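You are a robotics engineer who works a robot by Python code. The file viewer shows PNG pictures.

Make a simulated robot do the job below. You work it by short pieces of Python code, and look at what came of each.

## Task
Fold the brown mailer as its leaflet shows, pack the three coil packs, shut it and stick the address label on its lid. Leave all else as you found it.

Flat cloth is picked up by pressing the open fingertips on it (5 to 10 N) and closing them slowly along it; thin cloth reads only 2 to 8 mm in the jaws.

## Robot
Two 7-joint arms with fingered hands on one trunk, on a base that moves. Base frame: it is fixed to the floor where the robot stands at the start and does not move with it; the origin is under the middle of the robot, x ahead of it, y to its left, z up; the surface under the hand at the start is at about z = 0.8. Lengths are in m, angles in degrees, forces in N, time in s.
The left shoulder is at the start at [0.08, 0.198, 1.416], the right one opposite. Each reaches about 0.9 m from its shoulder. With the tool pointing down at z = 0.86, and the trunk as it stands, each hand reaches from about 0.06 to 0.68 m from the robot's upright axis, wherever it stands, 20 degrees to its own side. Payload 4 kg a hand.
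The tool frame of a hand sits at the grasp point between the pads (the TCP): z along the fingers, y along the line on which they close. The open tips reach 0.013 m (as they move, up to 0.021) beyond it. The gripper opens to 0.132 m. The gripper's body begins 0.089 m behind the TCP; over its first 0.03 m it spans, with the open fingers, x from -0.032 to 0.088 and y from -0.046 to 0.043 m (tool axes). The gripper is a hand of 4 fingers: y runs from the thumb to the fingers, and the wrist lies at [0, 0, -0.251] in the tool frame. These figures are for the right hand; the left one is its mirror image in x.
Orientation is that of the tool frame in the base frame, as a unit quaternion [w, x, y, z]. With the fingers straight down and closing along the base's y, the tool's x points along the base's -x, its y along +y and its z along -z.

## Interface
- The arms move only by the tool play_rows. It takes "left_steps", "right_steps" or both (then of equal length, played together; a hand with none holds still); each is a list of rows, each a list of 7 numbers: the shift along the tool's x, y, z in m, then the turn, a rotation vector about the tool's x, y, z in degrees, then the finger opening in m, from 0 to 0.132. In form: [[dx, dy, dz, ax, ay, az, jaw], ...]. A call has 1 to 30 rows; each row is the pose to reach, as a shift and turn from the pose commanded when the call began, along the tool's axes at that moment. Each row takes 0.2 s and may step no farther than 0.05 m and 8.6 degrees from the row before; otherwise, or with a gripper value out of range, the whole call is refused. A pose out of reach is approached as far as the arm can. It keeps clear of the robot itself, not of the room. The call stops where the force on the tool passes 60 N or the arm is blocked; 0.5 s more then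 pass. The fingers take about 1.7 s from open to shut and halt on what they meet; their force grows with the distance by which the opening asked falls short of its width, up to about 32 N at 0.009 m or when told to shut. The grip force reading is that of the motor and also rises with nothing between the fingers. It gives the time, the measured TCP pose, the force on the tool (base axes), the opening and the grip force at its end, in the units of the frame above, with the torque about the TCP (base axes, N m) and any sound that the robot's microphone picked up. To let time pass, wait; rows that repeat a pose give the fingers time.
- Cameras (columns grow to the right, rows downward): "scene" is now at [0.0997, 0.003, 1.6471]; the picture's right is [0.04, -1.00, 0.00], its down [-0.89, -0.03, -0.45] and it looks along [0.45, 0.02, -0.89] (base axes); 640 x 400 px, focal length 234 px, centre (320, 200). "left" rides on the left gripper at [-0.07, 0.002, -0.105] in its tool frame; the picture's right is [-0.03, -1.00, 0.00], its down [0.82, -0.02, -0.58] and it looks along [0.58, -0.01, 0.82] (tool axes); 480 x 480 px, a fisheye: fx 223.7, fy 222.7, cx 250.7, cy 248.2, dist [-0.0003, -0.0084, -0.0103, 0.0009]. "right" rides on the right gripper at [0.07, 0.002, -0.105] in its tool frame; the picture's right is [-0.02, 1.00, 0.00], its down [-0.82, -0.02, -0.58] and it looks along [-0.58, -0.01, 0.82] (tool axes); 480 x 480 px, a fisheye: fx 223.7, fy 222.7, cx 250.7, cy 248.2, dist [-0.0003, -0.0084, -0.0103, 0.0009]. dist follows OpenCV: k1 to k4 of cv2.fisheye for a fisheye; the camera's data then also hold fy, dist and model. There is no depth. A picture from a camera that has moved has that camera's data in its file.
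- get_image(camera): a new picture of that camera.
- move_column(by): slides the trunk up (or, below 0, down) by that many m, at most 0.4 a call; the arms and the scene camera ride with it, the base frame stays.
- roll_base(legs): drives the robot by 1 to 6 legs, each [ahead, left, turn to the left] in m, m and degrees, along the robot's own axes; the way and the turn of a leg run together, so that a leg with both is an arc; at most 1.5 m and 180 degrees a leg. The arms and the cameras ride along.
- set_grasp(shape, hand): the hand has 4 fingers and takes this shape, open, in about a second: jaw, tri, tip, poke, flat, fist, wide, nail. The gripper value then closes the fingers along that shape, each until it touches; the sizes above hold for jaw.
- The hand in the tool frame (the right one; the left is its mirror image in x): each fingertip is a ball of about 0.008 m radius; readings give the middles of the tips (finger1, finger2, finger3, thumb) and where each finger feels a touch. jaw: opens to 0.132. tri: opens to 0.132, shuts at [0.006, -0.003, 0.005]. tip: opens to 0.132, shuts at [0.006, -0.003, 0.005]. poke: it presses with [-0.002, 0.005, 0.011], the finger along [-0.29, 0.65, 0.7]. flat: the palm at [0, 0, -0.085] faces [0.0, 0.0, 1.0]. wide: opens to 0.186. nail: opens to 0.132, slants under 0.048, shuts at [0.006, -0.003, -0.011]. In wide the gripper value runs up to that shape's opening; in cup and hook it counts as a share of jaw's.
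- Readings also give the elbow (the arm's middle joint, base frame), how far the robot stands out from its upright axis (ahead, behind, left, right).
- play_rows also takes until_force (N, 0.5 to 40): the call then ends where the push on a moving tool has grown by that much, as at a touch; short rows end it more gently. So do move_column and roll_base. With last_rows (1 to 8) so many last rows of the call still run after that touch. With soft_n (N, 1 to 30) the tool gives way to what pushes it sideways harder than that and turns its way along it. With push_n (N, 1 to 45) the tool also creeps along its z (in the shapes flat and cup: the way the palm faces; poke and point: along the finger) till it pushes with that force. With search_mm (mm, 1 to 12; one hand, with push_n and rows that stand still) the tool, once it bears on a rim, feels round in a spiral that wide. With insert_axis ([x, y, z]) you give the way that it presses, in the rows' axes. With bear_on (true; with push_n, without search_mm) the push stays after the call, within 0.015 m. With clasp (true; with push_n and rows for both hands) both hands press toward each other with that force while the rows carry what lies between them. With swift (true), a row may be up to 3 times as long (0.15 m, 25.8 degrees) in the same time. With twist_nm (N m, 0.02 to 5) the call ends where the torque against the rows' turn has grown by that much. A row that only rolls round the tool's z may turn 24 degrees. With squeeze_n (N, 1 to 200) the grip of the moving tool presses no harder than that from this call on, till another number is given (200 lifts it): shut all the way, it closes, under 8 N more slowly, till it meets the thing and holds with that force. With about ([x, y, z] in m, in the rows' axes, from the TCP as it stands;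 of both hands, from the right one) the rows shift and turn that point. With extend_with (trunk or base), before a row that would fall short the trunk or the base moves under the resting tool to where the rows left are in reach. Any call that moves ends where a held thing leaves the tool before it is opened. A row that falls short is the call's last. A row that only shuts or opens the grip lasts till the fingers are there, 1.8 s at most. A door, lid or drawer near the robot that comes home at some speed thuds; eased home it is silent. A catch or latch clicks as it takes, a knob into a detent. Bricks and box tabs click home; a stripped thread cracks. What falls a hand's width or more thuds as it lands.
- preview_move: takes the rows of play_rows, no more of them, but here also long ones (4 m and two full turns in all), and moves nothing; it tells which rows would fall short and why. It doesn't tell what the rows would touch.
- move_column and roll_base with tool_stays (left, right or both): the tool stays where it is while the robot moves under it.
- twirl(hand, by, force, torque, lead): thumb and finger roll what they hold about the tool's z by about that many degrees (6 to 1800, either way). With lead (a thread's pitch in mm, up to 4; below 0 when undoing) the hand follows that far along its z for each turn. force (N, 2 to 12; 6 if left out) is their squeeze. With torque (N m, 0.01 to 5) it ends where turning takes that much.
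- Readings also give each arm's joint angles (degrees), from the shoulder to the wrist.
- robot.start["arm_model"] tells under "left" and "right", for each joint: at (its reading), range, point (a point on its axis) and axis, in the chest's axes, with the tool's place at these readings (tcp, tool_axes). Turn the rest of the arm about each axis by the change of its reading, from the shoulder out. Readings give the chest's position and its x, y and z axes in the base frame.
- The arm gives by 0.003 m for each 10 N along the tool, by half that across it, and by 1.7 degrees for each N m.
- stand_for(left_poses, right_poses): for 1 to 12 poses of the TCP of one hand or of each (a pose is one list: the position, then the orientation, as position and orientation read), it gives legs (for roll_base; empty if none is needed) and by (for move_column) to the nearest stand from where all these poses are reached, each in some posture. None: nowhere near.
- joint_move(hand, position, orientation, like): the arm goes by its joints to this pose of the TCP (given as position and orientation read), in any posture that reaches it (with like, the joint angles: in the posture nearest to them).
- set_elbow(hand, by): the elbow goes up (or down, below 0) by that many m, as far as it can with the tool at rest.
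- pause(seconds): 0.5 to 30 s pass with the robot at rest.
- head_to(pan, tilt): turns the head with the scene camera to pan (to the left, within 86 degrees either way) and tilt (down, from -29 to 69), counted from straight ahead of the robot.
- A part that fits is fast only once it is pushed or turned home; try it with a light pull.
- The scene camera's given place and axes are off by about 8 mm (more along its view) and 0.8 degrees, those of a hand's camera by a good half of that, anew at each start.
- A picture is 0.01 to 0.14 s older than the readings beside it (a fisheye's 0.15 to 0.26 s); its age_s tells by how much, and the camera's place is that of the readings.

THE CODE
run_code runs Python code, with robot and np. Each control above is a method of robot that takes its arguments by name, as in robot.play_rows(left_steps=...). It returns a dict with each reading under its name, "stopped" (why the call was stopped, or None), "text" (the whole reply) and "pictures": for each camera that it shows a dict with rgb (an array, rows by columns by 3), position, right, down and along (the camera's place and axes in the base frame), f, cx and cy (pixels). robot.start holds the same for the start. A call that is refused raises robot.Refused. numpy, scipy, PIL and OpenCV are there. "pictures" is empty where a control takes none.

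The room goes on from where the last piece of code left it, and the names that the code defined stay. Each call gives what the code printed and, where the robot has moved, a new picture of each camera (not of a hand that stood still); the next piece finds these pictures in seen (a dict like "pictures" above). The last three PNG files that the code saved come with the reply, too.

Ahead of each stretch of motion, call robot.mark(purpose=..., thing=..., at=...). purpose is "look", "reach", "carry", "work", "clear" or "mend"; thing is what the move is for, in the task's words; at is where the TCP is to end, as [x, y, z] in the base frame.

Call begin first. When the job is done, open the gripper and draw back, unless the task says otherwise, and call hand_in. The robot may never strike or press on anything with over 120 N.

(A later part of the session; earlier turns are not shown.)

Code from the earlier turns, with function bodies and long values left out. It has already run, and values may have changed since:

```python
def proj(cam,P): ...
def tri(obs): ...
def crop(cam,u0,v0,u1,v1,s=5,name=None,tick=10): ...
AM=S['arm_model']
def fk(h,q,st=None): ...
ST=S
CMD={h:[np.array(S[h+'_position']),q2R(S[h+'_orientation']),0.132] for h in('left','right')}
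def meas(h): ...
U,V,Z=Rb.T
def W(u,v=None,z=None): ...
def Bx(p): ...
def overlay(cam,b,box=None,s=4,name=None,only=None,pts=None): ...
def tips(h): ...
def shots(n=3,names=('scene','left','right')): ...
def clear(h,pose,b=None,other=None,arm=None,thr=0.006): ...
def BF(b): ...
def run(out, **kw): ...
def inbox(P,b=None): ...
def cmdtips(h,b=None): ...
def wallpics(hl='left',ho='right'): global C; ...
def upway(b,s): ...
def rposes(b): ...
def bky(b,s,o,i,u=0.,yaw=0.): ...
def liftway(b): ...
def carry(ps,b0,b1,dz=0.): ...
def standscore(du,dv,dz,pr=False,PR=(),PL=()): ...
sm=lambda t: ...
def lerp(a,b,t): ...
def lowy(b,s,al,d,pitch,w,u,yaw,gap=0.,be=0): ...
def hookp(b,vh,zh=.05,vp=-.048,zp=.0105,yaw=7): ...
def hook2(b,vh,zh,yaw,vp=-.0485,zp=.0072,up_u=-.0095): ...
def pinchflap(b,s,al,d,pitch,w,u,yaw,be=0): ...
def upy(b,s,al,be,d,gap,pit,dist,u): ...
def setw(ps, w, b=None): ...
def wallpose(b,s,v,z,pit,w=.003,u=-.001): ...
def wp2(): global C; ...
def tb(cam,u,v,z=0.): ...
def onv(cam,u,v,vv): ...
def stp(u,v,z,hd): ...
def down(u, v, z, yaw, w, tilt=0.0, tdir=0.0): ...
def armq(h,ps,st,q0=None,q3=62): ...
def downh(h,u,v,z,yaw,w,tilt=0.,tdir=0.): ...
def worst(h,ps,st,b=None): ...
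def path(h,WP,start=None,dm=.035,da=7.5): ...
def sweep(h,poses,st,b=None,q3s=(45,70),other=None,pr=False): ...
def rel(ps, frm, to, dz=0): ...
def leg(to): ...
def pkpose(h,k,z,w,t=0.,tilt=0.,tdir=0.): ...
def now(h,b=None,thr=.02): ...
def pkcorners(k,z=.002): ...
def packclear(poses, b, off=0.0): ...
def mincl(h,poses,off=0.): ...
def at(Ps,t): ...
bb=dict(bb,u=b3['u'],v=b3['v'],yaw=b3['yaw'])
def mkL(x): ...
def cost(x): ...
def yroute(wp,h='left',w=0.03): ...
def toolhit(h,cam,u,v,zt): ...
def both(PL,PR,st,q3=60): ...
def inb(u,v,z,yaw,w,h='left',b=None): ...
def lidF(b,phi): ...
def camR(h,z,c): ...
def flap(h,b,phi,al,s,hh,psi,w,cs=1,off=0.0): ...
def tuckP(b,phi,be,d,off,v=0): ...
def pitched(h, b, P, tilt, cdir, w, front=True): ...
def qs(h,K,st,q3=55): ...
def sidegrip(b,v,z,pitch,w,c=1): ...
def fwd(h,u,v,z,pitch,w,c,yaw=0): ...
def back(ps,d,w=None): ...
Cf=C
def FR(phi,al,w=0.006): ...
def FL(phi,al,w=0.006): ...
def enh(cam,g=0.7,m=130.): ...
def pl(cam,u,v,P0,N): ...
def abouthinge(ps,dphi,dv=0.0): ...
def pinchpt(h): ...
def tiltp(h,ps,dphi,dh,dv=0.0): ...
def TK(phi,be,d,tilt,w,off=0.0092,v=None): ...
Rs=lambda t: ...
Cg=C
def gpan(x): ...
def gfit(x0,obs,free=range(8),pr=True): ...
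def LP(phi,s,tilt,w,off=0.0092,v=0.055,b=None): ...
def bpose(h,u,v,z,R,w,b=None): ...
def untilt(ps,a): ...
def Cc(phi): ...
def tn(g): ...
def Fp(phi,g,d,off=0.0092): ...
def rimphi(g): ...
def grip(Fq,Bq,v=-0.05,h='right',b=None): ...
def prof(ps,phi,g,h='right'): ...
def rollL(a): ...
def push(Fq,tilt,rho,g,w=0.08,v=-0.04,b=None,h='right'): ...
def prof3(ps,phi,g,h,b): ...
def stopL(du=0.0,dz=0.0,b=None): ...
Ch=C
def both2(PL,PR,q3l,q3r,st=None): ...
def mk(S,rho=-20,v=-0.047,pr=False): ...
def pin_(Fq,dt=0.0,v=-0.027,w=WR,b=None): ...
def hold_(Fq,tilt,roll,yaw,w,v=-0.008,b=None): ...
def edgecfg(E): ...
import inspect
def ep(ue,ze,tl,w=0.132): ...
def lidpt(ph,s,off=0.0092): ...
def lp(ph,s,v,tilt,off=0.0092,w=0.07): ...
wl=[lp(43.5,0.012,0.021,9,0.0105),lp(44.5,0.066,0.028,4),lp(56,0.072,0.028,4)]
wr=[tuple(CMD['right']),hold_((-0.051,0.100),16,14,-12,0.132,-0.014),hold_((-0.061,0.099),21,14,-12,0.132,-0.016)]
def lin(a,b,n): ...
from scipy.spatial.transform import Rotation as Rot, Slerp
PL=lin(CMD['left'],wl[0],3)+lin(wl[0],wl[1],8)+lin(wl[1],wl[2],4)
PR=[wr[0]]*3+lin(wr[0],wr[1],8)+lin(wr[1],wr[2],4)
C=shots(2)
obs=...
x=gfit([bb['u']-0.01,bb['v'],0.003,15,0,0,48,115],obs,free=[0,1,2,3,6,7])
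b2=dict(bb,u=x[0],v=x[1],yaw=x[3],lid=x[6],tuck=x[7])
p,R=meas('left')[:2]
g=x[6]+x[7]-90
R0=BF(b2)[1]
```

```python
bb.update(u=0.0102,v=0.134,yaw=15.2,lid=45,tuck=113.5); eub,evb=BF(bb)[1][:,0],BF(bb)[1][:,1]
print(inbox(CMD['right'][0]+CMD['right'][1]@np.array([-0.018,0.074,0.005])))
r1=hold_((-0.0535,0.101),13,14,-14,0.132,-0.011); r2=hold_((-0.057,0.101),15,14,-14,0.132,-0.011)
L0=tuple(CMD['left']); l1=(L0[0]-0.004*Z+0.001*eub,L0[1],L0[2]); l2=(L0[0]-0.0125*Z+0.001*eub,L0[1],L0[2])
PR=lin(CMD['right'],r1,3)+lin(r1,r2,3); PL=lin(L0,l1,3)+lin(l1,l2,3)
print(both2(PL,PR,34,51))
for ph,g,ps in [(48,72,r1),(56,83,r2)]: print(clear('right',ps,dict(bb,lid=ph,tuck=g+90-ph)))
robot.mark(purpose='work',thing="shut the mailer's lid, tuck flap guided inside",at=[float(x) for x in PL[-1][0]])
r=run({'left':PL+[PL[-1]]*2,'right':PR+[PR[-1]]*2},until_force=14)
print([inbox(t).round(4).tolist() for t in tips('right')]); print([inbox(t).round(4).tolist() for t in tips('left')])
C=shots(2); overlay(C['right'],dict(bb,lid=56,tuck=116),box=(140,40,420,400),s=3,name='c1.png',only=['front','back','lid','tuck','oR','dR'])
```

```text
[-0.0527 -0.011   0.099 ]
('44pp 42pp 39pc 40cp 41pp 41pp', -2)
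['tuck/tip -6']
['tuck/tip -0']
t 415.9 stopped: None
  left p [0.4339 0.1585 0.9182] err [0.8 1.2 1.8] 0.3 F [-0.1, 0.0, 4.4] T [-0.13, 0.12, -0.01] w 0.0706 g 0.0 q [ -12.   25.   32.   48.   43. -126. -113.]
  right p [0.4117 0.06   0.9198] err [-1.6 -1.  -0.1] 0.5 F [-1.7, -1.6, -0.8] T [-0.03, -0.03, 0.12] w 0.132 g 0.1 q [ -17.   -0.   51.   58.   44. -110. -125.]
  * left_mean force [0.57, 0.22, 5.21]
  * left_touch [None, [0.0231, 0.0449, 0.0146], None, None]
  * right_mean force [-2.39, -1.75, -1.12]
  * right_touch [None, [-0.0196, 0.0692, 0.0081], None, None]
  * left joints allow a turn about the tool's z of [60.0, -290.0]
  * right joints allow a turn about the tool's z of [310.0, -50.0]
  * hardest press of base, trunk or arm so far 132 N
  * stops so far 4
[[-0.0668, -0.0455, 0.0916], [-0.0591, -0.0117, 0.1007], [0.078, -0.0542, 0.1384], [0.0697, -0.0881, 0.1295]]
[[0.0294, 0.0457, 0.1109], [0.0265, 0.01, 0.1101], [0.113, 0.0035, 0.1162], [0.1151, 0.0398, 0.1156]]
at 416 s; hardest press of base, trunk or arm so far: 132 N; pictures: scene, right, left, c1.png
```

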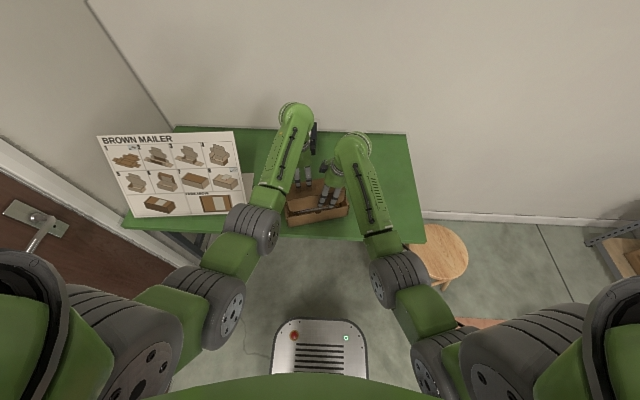

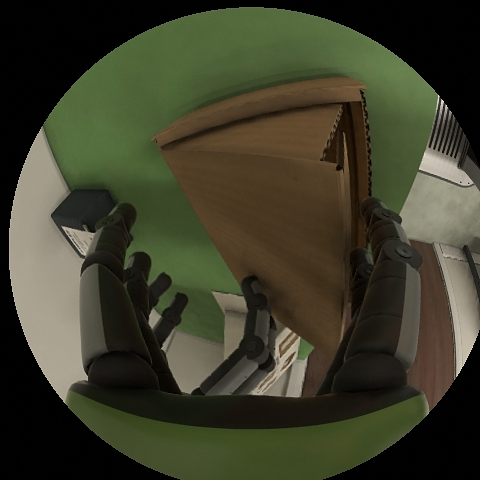

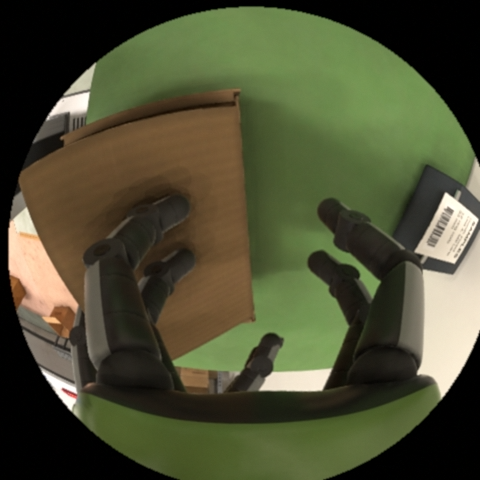

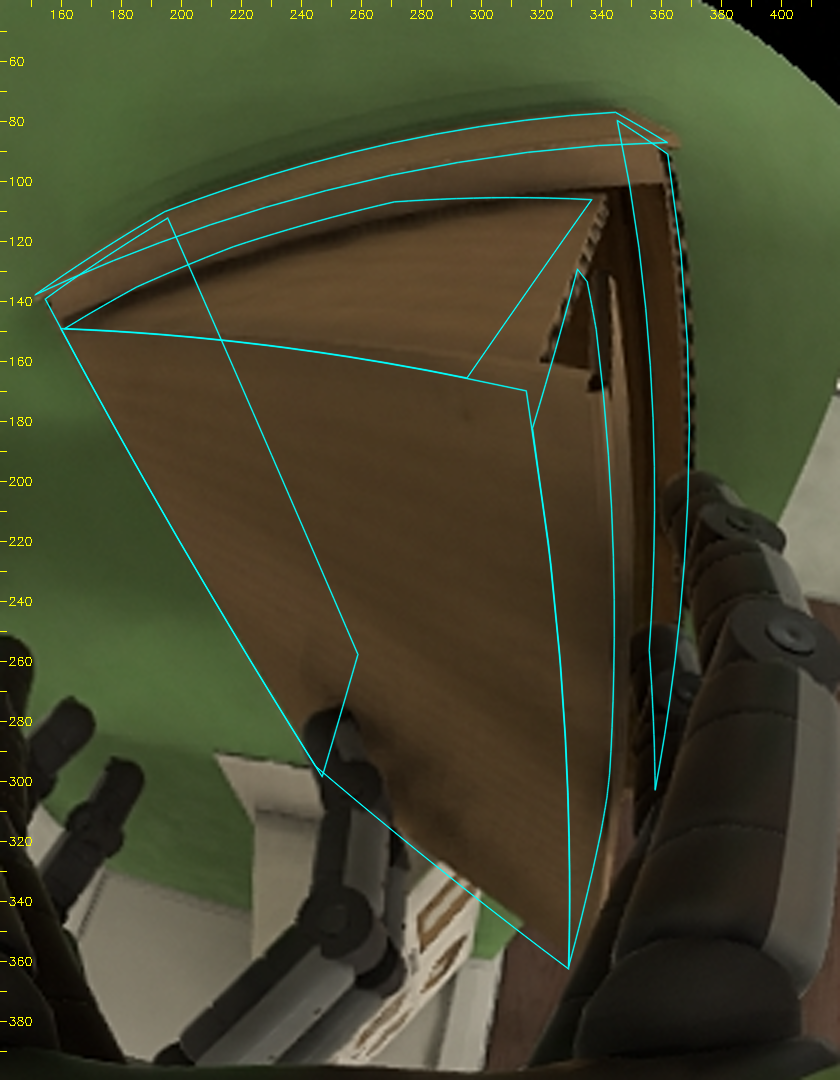

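```python
r1=hold_((-0.066,0.101),20,14,-14,0.132,-0.012); r2=hold_((-0.088,0.106),20,14,-14,0.132,-0.016)
L0=tuple(CMD['left']); l1=(L0[0]-0.0105*Z,L0[1],L0[2]); l2=(L0[0]-0.0215*Z,L0[1],L0[2])
PR=lin(CMD['right'],r1,3)+lin(r1,r2,4); PL=lin(L0,l1,3)+lin(l1,l2,4)
print(both2(PL,PR,32,51))
for ph,g,ps in [(62,86,PR[0]),(65,87,PR[1]),(68,88,r1),(74,84,PR[4]),(80,87,r2)]: print(clear('right',ps,dict(bb,lid=ph,tuck=g+90-ph)))
robot.mark(purpose='work',thing="shut the mailer's lid, tuck flap guided inside",at=[float(x) for x in PL[-1][0]])
r=run({'left':PL+[PL[-1]]*2,'right':PR+[PR[-1]]*2},until_force=14)
print([inbox(t).round(4).tolist() for t in tips('right')]); print([inbox(t).round(4).tolist() for t in tips('left')])
C=shots(2); overlay(C['right'],dict(bb,lid=80,tuck=97),box=(100,40,420,400),s=3,name='c1.png',only=['front','back','lid','tuck','oR'])
```

```text
('41pp 41cp 40cp 41cp 42cm 43cm 44cm', -9)
['tuck/tip -1']
['tuck/tip -0']
['tuck/tip 1']
[]
[]
t 417.9 stopped: None
  left p [0.434  0.157  0.8986] err [ 0.9 -0.3  3.7] 0.5 F [-0.4, -0.9, 6.7] T [-0.29, 0.22, 0.02] w 0.0704 g 0.0 q [ -12.   26.   30.   47.   41. -123. -115.]
  right p [0.3863 0.0393 0.9297] err [-0.3 -0.4 -1.1] 0.4 F [0.5, -0.2, 0.1] T [-0.02, 0.0, 0.04] w 0.132 g 0.1 q [ -17.  -12.   55.   71.   42. -109. -124.]
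  * left_mean force [0.84, -1.05, 7.11]
  * left_touch [None, [0.0194, 0.0456, 0.0133], None, None]
  * right_mean force [-0.47, -0.48, 0.15]
  * left joints allow a turn about the tool's z of [60.0, -290.0]
  * right joints allow a turn about the tool's z of [300.0, -50.0]
  * hardest press of base, trunk or arm so far 132 N
  * stops so far 4
[[-0.0961, -0.05, 0.0953], [-0.087, -0.0168, 0.1041], [0.0437, -0.062, 0.1549], [0.0352, -0.0957, 0.1457]]
[[0.0287, 0.0443, 0.0912], [0.0246, 0.009, 0.0902], [0.1124, 0.0021, 0.0967], [0.1144, 0.0384, 0.096]]
at 418 s; hardest press of base, trunk or arm so far: 132 N; pictures: scene, right, left, c1.png
```

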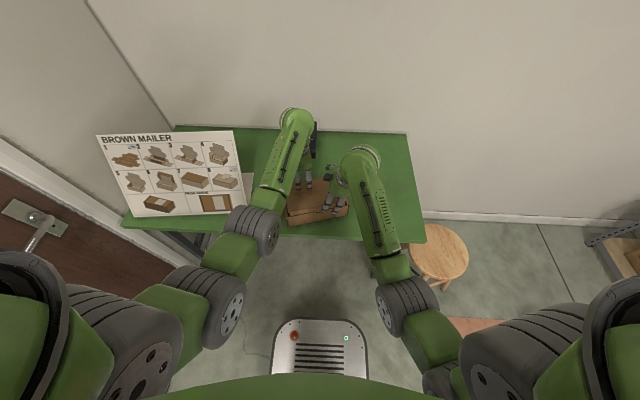

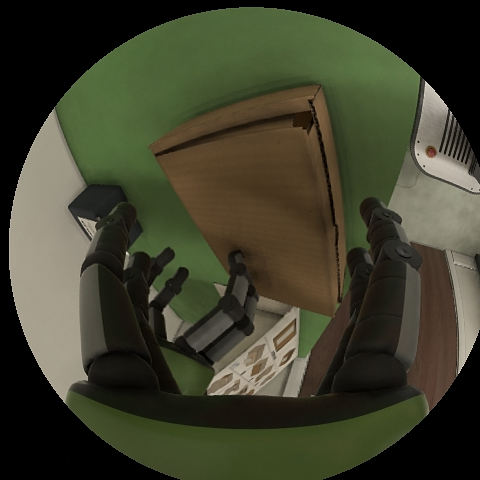

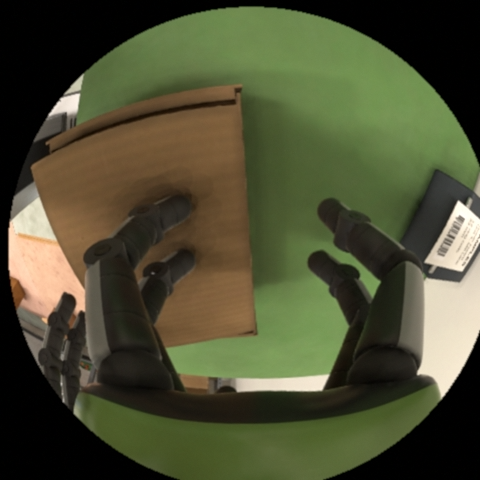

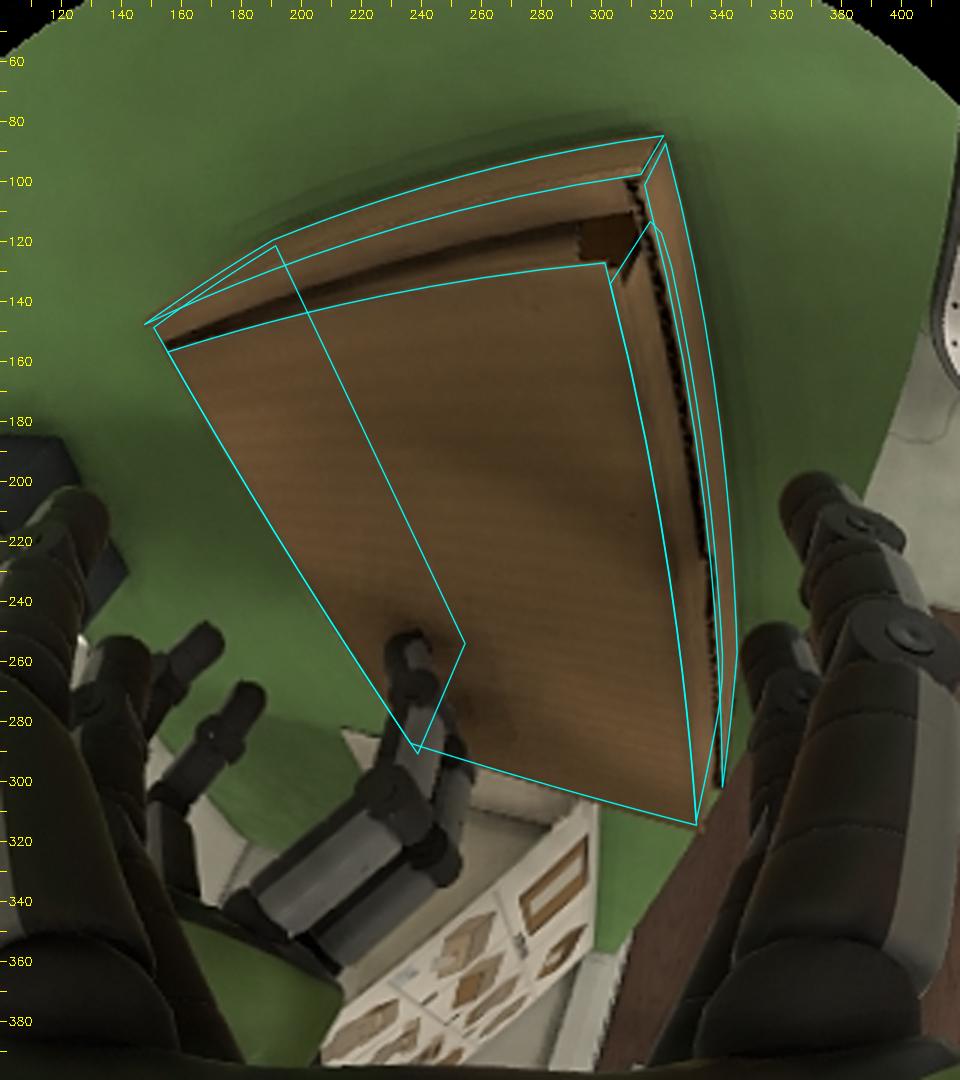

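```python
Ci=dict(C)
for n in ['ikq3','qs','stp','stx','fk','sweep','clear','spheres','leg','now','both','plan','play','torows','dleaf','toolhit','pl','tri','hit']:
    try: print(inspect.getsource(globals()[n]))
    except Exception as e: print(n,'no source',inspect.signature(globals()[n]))
print(now())
```

```text
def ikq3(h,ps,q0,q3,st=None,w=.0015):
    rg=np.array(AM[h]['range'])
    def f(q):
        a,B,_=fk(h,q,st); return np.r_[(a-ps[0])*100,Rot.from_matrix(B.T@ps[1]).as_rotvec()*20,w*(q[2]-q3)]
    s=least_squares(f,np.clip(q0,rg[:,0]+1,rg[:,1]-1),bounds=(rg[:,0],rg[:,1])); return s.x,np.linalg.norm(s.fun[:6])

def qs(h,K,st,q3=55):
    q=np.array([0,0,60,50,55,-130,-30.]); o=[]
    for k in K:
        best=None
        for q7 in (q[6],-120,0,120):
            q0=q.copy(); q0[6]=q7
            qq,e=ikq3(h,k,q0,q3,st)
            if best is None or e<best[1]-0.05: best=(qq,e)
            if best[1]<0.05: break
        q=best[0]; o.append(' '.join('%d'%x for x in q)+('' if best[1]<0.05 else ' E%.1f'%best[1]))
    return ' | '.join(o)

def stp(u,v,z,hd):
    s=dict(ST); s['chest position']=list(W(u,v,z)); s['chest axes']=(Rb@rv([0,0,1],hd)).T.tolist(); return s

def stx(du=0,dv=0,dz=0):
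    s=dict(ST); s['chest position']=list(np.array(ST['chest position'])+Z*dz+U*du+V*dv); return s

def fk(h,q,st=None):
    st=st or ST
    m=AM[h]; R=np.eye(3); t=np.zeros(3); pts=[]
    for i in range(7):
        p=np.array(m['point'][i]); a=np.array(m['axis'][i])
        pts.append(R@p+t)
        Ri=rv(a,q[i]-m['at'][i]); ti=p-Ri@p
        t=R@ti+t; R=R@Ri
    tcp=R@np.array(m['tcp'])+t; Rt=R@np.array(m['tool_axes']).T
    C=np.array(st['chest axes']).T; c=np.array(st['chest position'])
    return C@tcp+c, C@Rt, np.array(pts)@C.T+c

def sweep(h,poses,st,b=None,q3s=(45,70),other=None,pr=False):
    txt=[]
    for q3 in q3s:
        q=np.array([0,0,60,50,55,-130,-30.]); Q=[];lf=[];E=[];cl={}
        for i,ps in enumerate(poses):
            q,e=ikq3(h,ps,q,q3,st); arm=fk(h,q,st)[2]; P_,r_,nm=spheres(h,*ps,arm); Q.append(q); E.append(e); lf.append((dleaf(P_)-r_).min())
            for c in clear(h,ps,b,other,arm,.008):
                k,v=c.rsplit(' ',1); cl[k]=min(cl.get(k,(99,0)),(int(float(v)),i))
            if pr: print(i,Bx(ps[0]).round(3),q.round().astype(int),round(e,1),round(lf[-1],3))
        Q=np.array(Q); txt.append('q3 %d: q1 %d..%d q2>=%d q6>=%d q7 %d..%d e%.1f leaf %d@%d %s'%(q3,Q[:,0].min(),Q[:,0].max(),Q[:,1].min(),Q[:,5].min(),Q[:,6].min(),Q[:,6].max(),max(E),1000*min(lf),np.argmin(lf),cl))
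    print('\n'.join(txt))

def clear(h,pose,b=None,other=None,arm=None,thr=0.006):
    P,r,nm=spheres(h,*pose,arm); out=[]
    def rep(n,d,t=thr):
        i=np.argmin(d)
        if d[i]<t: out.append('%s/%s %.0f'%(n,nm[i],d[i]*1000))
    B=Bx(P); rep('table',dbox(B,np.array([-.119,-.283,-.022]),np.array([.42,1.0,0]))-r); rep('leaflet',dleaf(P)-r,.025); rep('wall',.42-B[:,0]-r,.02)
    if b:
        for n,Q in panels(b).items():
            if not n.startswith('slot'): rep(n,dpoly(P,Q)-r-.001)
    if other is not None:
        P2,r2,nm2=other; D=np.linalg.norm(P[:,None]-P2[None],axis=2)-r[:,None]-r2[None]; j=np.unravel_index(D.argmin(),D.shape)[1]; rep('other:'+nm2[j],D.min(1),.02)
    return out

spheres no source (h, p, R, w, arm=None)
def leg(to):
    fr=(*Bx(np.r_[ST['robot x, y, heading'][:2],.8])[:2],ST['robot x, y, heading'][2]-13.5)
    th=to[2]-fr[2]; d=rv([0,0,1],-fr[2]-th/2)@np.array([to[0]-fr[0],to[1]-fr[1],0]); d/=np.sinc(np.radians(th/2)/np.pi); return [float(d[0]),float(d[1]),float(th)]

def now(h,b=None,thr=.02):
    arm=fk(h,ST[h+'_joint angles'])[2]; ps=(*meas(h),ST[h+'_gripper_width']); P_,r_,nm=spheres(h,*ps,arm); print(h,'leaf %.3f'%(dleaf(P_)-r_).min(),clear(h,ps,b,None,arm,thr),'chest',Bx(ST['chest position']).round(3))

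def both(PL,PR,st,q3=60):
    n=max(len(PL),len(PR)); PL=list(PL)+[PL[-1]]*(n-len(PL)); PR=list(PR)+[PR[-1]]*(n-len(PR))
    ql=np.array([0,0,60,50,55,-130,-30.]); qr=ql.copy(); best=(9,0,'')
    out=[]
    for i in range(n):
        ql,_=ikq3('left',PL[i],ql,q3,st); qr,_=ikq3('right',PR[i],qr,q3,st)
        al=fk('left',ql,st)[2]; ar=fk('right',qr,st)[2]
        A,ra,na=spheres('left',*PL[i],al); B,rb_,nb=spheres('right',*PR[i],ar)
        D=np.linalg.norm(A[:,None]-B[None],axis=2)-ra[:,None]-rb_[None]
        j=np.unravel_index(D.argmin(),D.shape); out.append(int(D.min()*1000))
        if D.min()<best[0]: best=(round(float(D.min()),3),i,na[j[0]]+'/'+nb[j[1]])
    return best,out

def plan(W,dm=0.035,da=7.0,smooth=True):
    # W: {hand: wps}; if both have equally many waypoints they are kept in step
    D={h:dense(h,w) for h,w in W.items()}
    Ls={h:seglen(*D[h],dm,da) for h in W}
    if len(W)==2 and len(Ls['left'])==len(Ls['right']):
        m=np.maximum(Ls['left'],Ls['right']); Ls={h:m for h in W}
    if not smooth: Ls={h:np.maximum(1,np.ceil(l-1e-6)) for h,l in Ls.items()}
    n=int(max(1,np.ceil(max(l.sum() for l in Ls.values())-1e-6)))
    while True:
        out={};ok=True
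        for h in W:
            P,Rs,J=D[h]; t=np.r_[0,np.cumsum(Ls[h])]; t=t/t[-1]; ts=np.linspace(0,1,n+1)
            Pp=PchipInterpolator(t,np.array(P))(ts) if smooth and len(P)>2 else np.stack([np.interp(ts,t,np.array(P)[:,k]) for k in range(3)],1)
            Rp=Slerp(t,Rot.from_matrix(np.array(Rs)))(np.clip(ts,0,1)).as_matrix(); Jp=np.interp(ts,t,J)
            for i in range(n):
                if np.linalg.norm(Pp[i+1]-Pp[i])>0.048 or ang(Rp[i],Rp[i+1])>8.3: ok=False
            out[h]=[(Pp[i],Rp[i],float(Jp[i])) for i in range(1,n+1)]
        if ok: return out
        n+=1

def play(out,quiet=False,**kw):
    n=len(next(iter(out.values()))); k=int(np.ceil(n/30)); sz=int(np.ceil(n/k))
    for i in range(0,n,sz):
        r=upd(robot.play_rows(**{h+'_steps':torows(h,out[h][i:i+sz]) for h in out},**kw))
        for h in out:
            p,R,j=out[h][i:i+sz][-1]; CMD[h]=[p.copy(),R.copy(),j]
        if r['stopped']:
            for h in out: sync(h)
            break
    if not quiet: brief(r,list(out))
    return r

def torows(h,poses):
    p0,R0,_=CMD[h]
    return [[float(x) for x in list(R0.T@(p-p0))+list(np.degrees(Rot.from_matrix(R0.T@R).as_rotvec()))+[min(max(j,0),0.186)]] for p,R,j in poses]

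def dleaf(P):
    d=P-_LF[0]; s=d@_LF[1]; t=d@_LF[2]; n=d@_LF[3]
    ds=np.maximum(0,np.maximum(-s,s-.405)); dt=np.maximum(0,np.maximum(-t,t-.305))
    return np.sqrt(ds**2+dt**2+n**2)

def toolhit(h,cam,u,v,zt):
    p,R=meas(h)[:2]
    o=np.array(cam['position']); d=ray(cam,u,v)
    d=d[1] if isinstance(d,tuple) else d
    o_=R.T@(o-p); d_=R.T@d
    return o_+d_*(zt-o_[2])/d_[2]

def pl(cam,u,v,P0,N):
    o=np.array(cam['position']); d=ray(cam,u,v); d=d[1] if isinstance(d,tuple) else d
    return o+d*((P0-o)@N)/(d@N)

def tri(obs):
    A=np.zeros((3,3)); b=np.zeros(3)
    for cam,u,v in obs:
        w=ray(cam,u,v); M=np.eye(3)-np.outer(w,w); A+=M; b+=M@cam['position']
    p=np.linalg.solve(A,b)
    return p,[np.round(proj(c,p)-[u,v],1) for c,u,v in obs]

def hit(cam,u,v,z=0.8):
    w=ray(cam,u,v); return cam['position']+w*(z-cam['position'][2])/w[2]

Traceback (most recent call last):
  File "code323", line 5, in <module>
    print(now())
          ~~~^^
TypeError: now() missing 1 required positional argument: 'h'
at 418 s; hardest press of base, trunk or arm so far: 132 N; pictures: none, as the robot has not moved
```

```python
C=shots(4)
crop(C['left'],390,150,480,300,s=7,name='c1.png',tick=10)
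crop(C['scene'],90,125,260,225,s=7,name='c2.png',tick=10)
crop(C['right'],190,290,320,400,s=8,name='c3.png',tick=10)
```

```text
at 418 s; hardest press of base, trunk or arm so far: 132 N; pictures: c1.png, c2.png, c3.png
```

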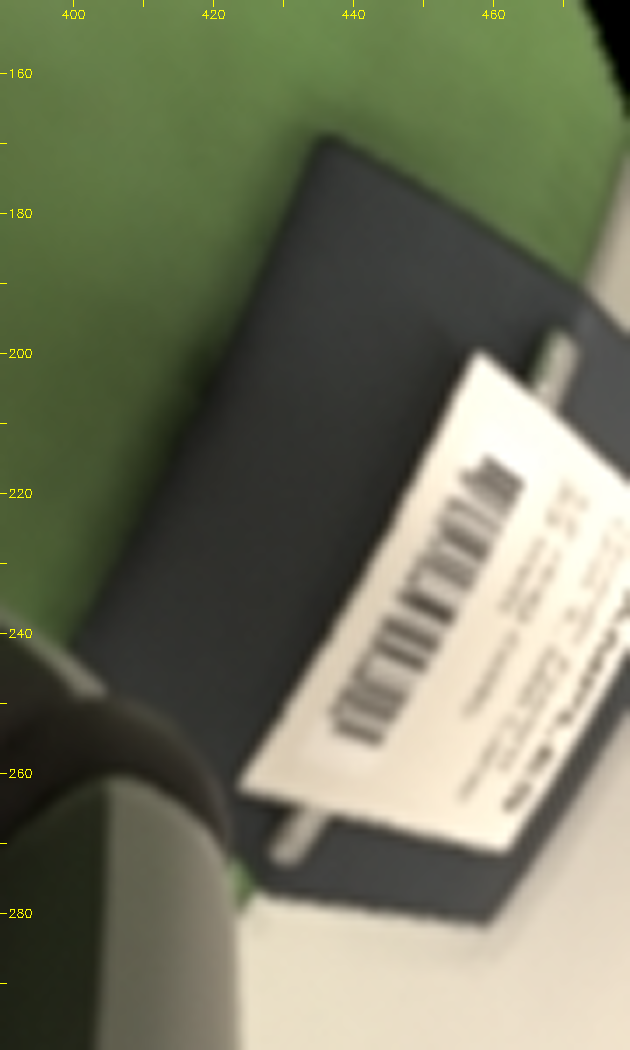

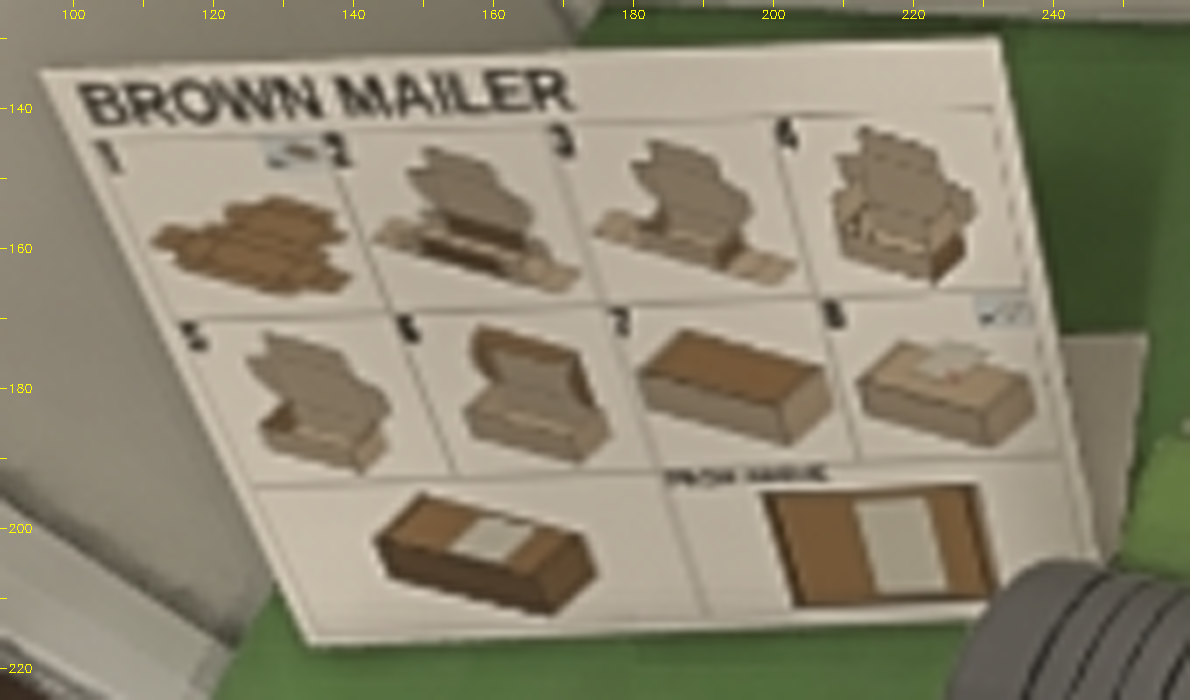

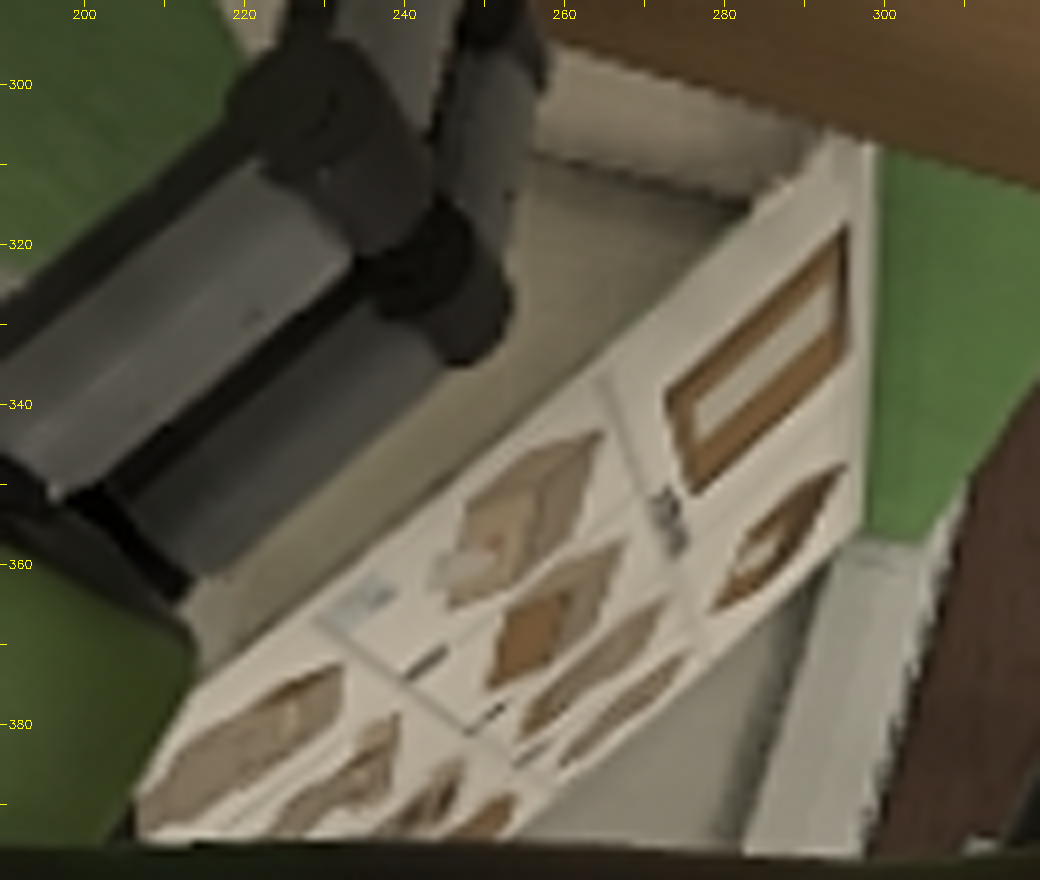

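```python
LB=[W(0.2605,0.243,0.071),W(0.374,0.242,0.075),W(0.371,0.166,0.078),W(0.2585,0.167,0.072)]
views={'f':Cf,'g':Cg,'h':Ch,'now':C}
ims=[]
for k,c in views.items():
    for n in ('left','right','scene'):
        if n in c:
            P=np.array([proj(c[n],p) for p in LB]); print(k,n,Bx(np.array(c[n]['position'])).round(3),P.round(0).tolist())
```

```text
f left [0.131 0.33  0.326] [[349.0, 174.0], [415.0, 174.0], [407.0, 220.0], [345.0, 225.0]]
f right [ 0.123 -0.161  0.268] [[188.0, 240.0], [140.0, 241.0], [125.0, 225.0], [179.0, 222.0]]
f scene [-0.438  0.091  0.78 ] [[290.0, 144.0], [293.0, 125.0], [310.0, 125.0], [308.0, 145.0]]
g left [0.036 0.2   0.346] [[356.0, 103.0], [403.0, 122.0], [396.0, 162.0], [348.0, 150.0]]
g right [-0.094  0.042  0.095] [[383.0, 194.0], [358.0, 200.0], [326.0, 202.0], [344.0, 195.0]]
g scene [-0.441  0.091  0.78 ] [[290.0, 144.0], [293.0, 125.0], [310.0, 125.0], [308.0, 145.0]]
h left [0.112 0.243 0.183] [[411.0, 160.0], [462.0, 189.0], [439.0, 248.0], [378.0, 245.0]]
h right [-0.11   0.012  0.296] [[169.0, 275.0], [140.0, 270.0], [126.0, 244.0], [155.0, 246.0]]
h scene [-0.439  0.091  0.78 ] [[290.0, 144.0], [293.0, 125.0], [311.0, 125.0], [309.0, 145.0]]
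now left [0.046 0.242 0.201] [[456.0, 199.0], [487.0, 225.0], [463.0, 272.0], [423.0, 261.0]]
now right [-0.04  -0.016  0.208] [[129.0, 253.0], [95.0, 242.0], [76.0, 217.0], [110.0, 223.0]]
now scene [-0.441  0.091  0.776] [[290.0, 143.0], [293.0, 124.0], [310.0, 125.0], [308.0, 144.0]]
at 418 s; hardest press of base, trunk or arm so far: 132 N; pictures: none, as the robot has not moved
```

```python
crop(Cf['left'],320,145,450,250,s=7,name='c1.png',tick=10)
crop(Ch['left'],350,120,480,275,s=6,name='c2.png',tick=10)
crop(Cf['right'],100,195,215,270,s=8,name='c3.png',tick=10)
```

```text
at 418 s; hardest press of base, trunk or arm so far: 132 N; pictures: c1.png, c2.png, c3.png
```

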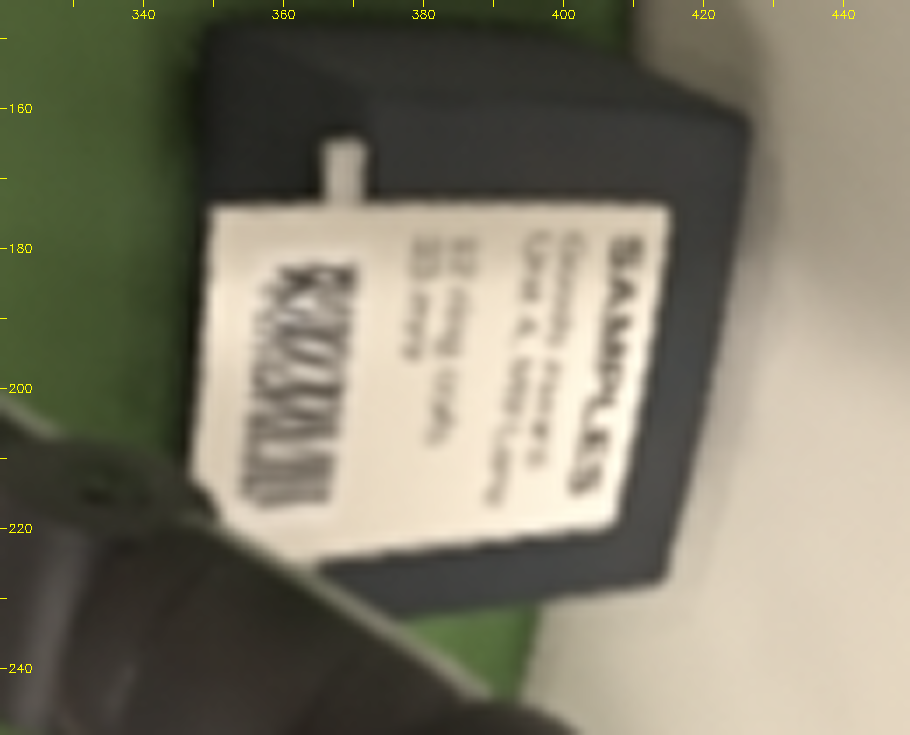

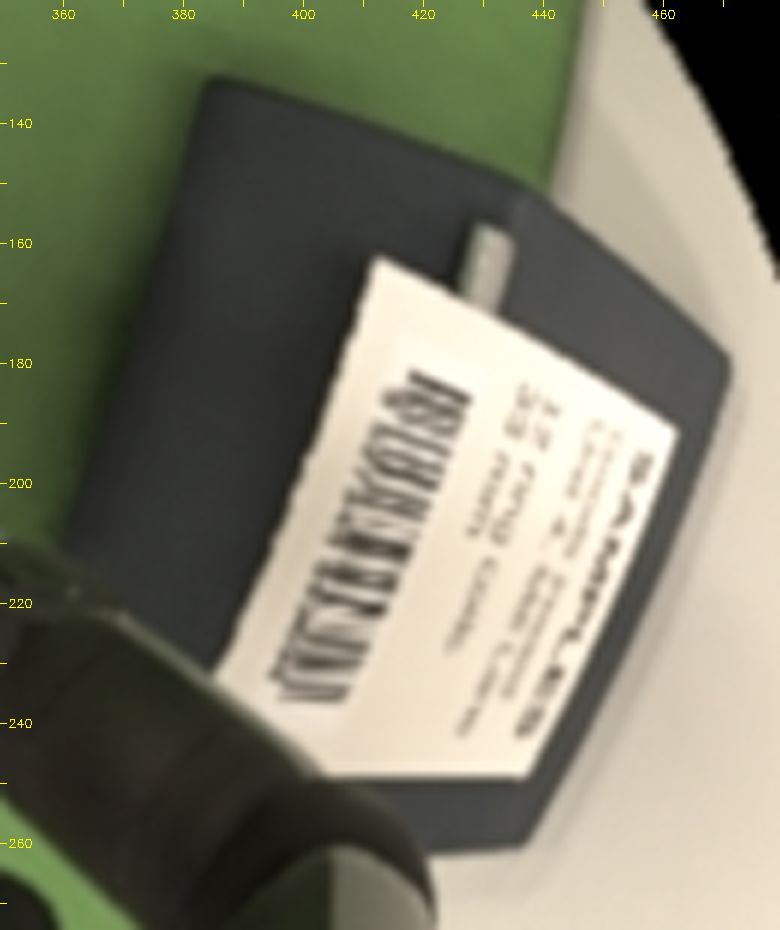

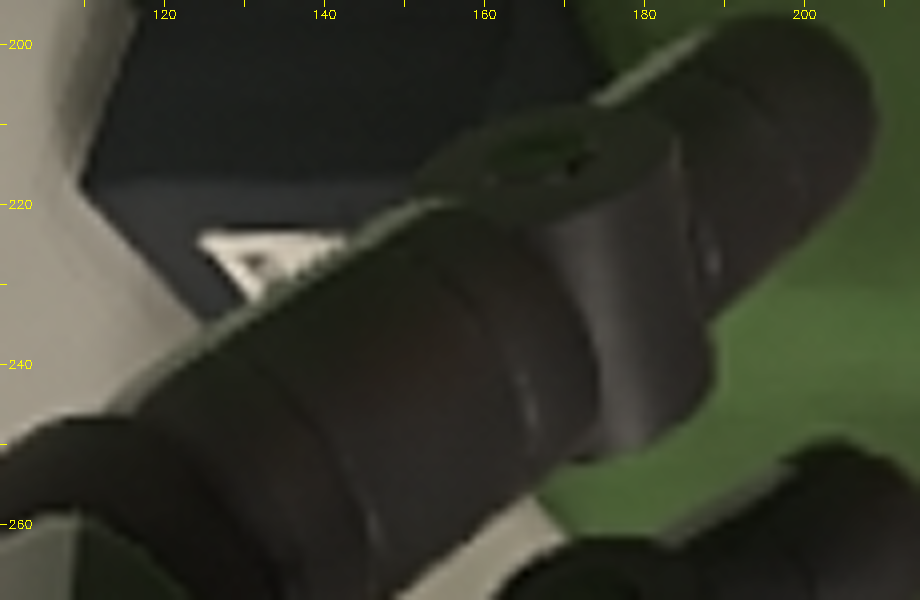

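```python
f_,h_,n_=Cf['left'],Ch['left'],C['left']
pts={'label NL':[(f_,349.5,174),(h_,412,162),(n_,458,199.5)],
'label FL':[(f_,415,174),(h_,462.5,191)],
'label FR':[(f_,407.5,219.5),(h_,437.5,249),(n_,462,271)],
'bar L':[(f_,368.5,164.5),(h_,432,157.5),(n_,470,198)],
'top front L':[(f_,372,159),(h_,437,151),(n_,473,191)],
'base front L':[(f_,349,148),(h_,384,132),(n_,435,168)],
'top back L':[(f_,426.5,162),(h_,471.5,180)],
'top back R':[(f_,414.5,227.5),(h_,437,260.5),(n_,459,282)]}
for du_,dv_ in [(0,0),(-5,-3.5)]:
    print('bias',du_,dv_)
    for k,o in pts.items():
        p,res=tri([(c,a+du_,b_+dv_) for c,a,b_ in o]); print('  ',k,Bx(p).round(4),[r_.tolist() for r_ in res])
    print('   NR',Bx(pl(n_,424+du_,262+dv_,W(0,0,0.072),Z)).round(4),'base L on table',[Bx(pl(c,a+du_,b_+dv_,W(0,0,0.0),Z)).round(3).tolist() for c,a,b_ in pts['base front L']])
```

```text
bias 0 0
   label NL [0.26   0.243  0.0733] [[0.2, 0.4], [0.3, -1.0], [-0.4, 0.2]]
   label FL [0.3751 0.2405 0.0751] [[0.2, 0.5], [-0.1, -0.6]]
   label FR [0.3758 0.1634 0.0746] [[-0.0, 0.2], [0.2, -0.9], [-0.2, 0.6]]
   bar L [0.2898 0.254  0.0711] [[0.3, 0.4], [-0.3, -0.5], [0.1, -0.2]]
   top front L [0.2952 0.2623 0.0702] [[0.0, -0.3], [-1.1, -1.3], [0.6, 1.5]]
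   base front L [ 0.2967  0.2623 -0.002 ] [[0.0, -0.0], [-0.1, -0.6], [-0.0, 0.5]]
   top back L [0.4012 0.2596 0.0727] [[0.2, 0.4], [-0.1, -0.6]]
   top back R [0.4015 0.1424 0.0717] [[0.1, 0.6], [-0.1, -0.7], [0.1, -0.0]]
   NR [0.2616 0.1655 0.072 ] base L on table [[0.296, 0.263, 0.0], [0.295, 0.262, 0.0], [0.294, 0.263, 0.0]]
bias -5 -3.5
   label NL [0.2564 0.2443 0.0682] [[1.0, 1.9], [-1.5, -2.4], [0.4, -0.8]]
   label FL [0.3708 0.2421 0.068 ] [[0.5, 1.4], [-0.3, -1.9]]
   label FR [0.3716 0.1636 0.0659] [[0.2, 1.3], [-0.8, -1.6], [0.7, -0.0]]
   bar L [0.2867 0.2553 0.0649] [[1.0, 1.9], [-1.9, -1.6], [0.9, -1.1]]
   top front L [0.2924 0.2636 0.0637] [[0.8, 1.1], [-2.7, -2.3], [1.3, 0.5]]
   base front L [ 0.293   0.2648 -0.0095] [[1.0, 1.2], [-1.4, -1.3], [0.4, -0.5]]
   top back L [0.3979 0.2611 0.0644] [[0.5, 1.3], [-0.3, -1.7]]
   top back R [0.397  0.1424 0.0622] [[0.2, 1.6], [-1.0, -1.3], [0.9, -0.6]]
   NR [0.2483 0.1685 0.072 ] base L on table [[0.287, 0.269, 0.0], [0.286, 0.263, 0.0], [0.281, 0.263, 0.0]]
at 418 s; hardest press of base, trunk or arm so far: 132 N; pictures: none, as the robot has not moved
```

```python
now('left'); print(ST['left_joint angles'],ST['right_joint angles'],np.array(AM['left']['range']).tolist())
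print('shoulder',Bx(fk('left',ST['left_joint angles'])[2][1]).round(3))
def labposes(h,p,c,b=None,pp=None):
    b=b or bb; F,R0=BF(b); pp=pp or p
    q=Bx(F(-0.046,-0.02,0.105))
    return [fwd(h,0.21,0.204,0.10,p,0.03,c,-1.2),fwd(h,0.269,0.204,0.077,p,0,c,-1.2),fwd(h,0.30,0.204,0.15,p,0,c,-1.2),fwd(h,q[0],q[1],q[2],pp,0,c,b['yaw'])]
ch=Bx(ST['chest position'])
for h in ('left','right'):
  for c in (1,-1):
    for p in (25,35):
        print(h,c,p,qs(h,labposes(h,p,c),ST,45))
```

```text
left leaf 0.123 [] chest [-0.548  0.088  0.536]
[-12.4, 25.6, 29.9, 47.3, 41.4, -122.8, -114.6] [-17.3, -12.5, 55.1, 70.8, 42.2, -109.2, -124.4] [[-107.0, 107.0], [-66.0, 124.0], [-26.0, 95.0], [2.0, 147.0], [-164.0, 164.0], [-164.0, 164.0], [-172.0, 172.0]]
shoulder [-0.471  0.285  0.536]
left 1 25 -9 4 44 32 -19 -21 -147 | -8 34 27 2 -95 -7 -77 | -8 34 36 2 -33 -12 -138 | -47 -24 45 71 -39 -78 -81
left 1 35 -9 7 44 34 -2 -37 -155 | -8 36 29 2 -18 -16 -149 | -8 40 33 2 -7 -26 -156 | -44 -22 45 76 -23 -84 -91
left -1 25 -9 4 44 32 -19 -21 32 | -8 34 27 2 -95 -7 102 | -8 34 36 2 -33 -12 41 | -47 -24 45 71 -39 -78 98
left -1 35 -9 7 44 34 -2 -38 24 | -8 36 29 2 -18 -16 30 | -8 40 33 2 -7 -26 23 | -44 -22 45 76 -23 -84 88
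right 1 25 -34 49 6 9 -70 -38 106 | -29 59 -12 18 -70 -26 97 E4.3 | -28 65 -12 18 -60 -28 85 E3.5 | -34 -36 44 82 -24 -37 48
right 1 35 -33 50 11 7 -46 -39 84 | -28 62 -12 18 -45 -29 75 E4.2 | -27 68 -12 18 -36 -33 66 E3.7 | -53 57 -25 2 -81 -84 161 E17.3
right -1 25 -34 49 6 9 -70 -38 -73 | -29 59 -12 18 -70 -26 -82 E4.3 | -28 65 -12 18 -60 -28 -94 E3.5 | -34 -36 44 82 135 37 28
right -1 35 -33 50 11 7 -46 -39 -95 | -28 62 -12 18 -45 -29 -104 E4.2 | -27 68 -12 18 -36 -33 -113 E3.7 | -53 58 -25 2 -81 -84 -19 E17.3
at 418 s; hardest press of base, trunk or arm so far: 132 N; pictures: none, as the robot has not moved
```

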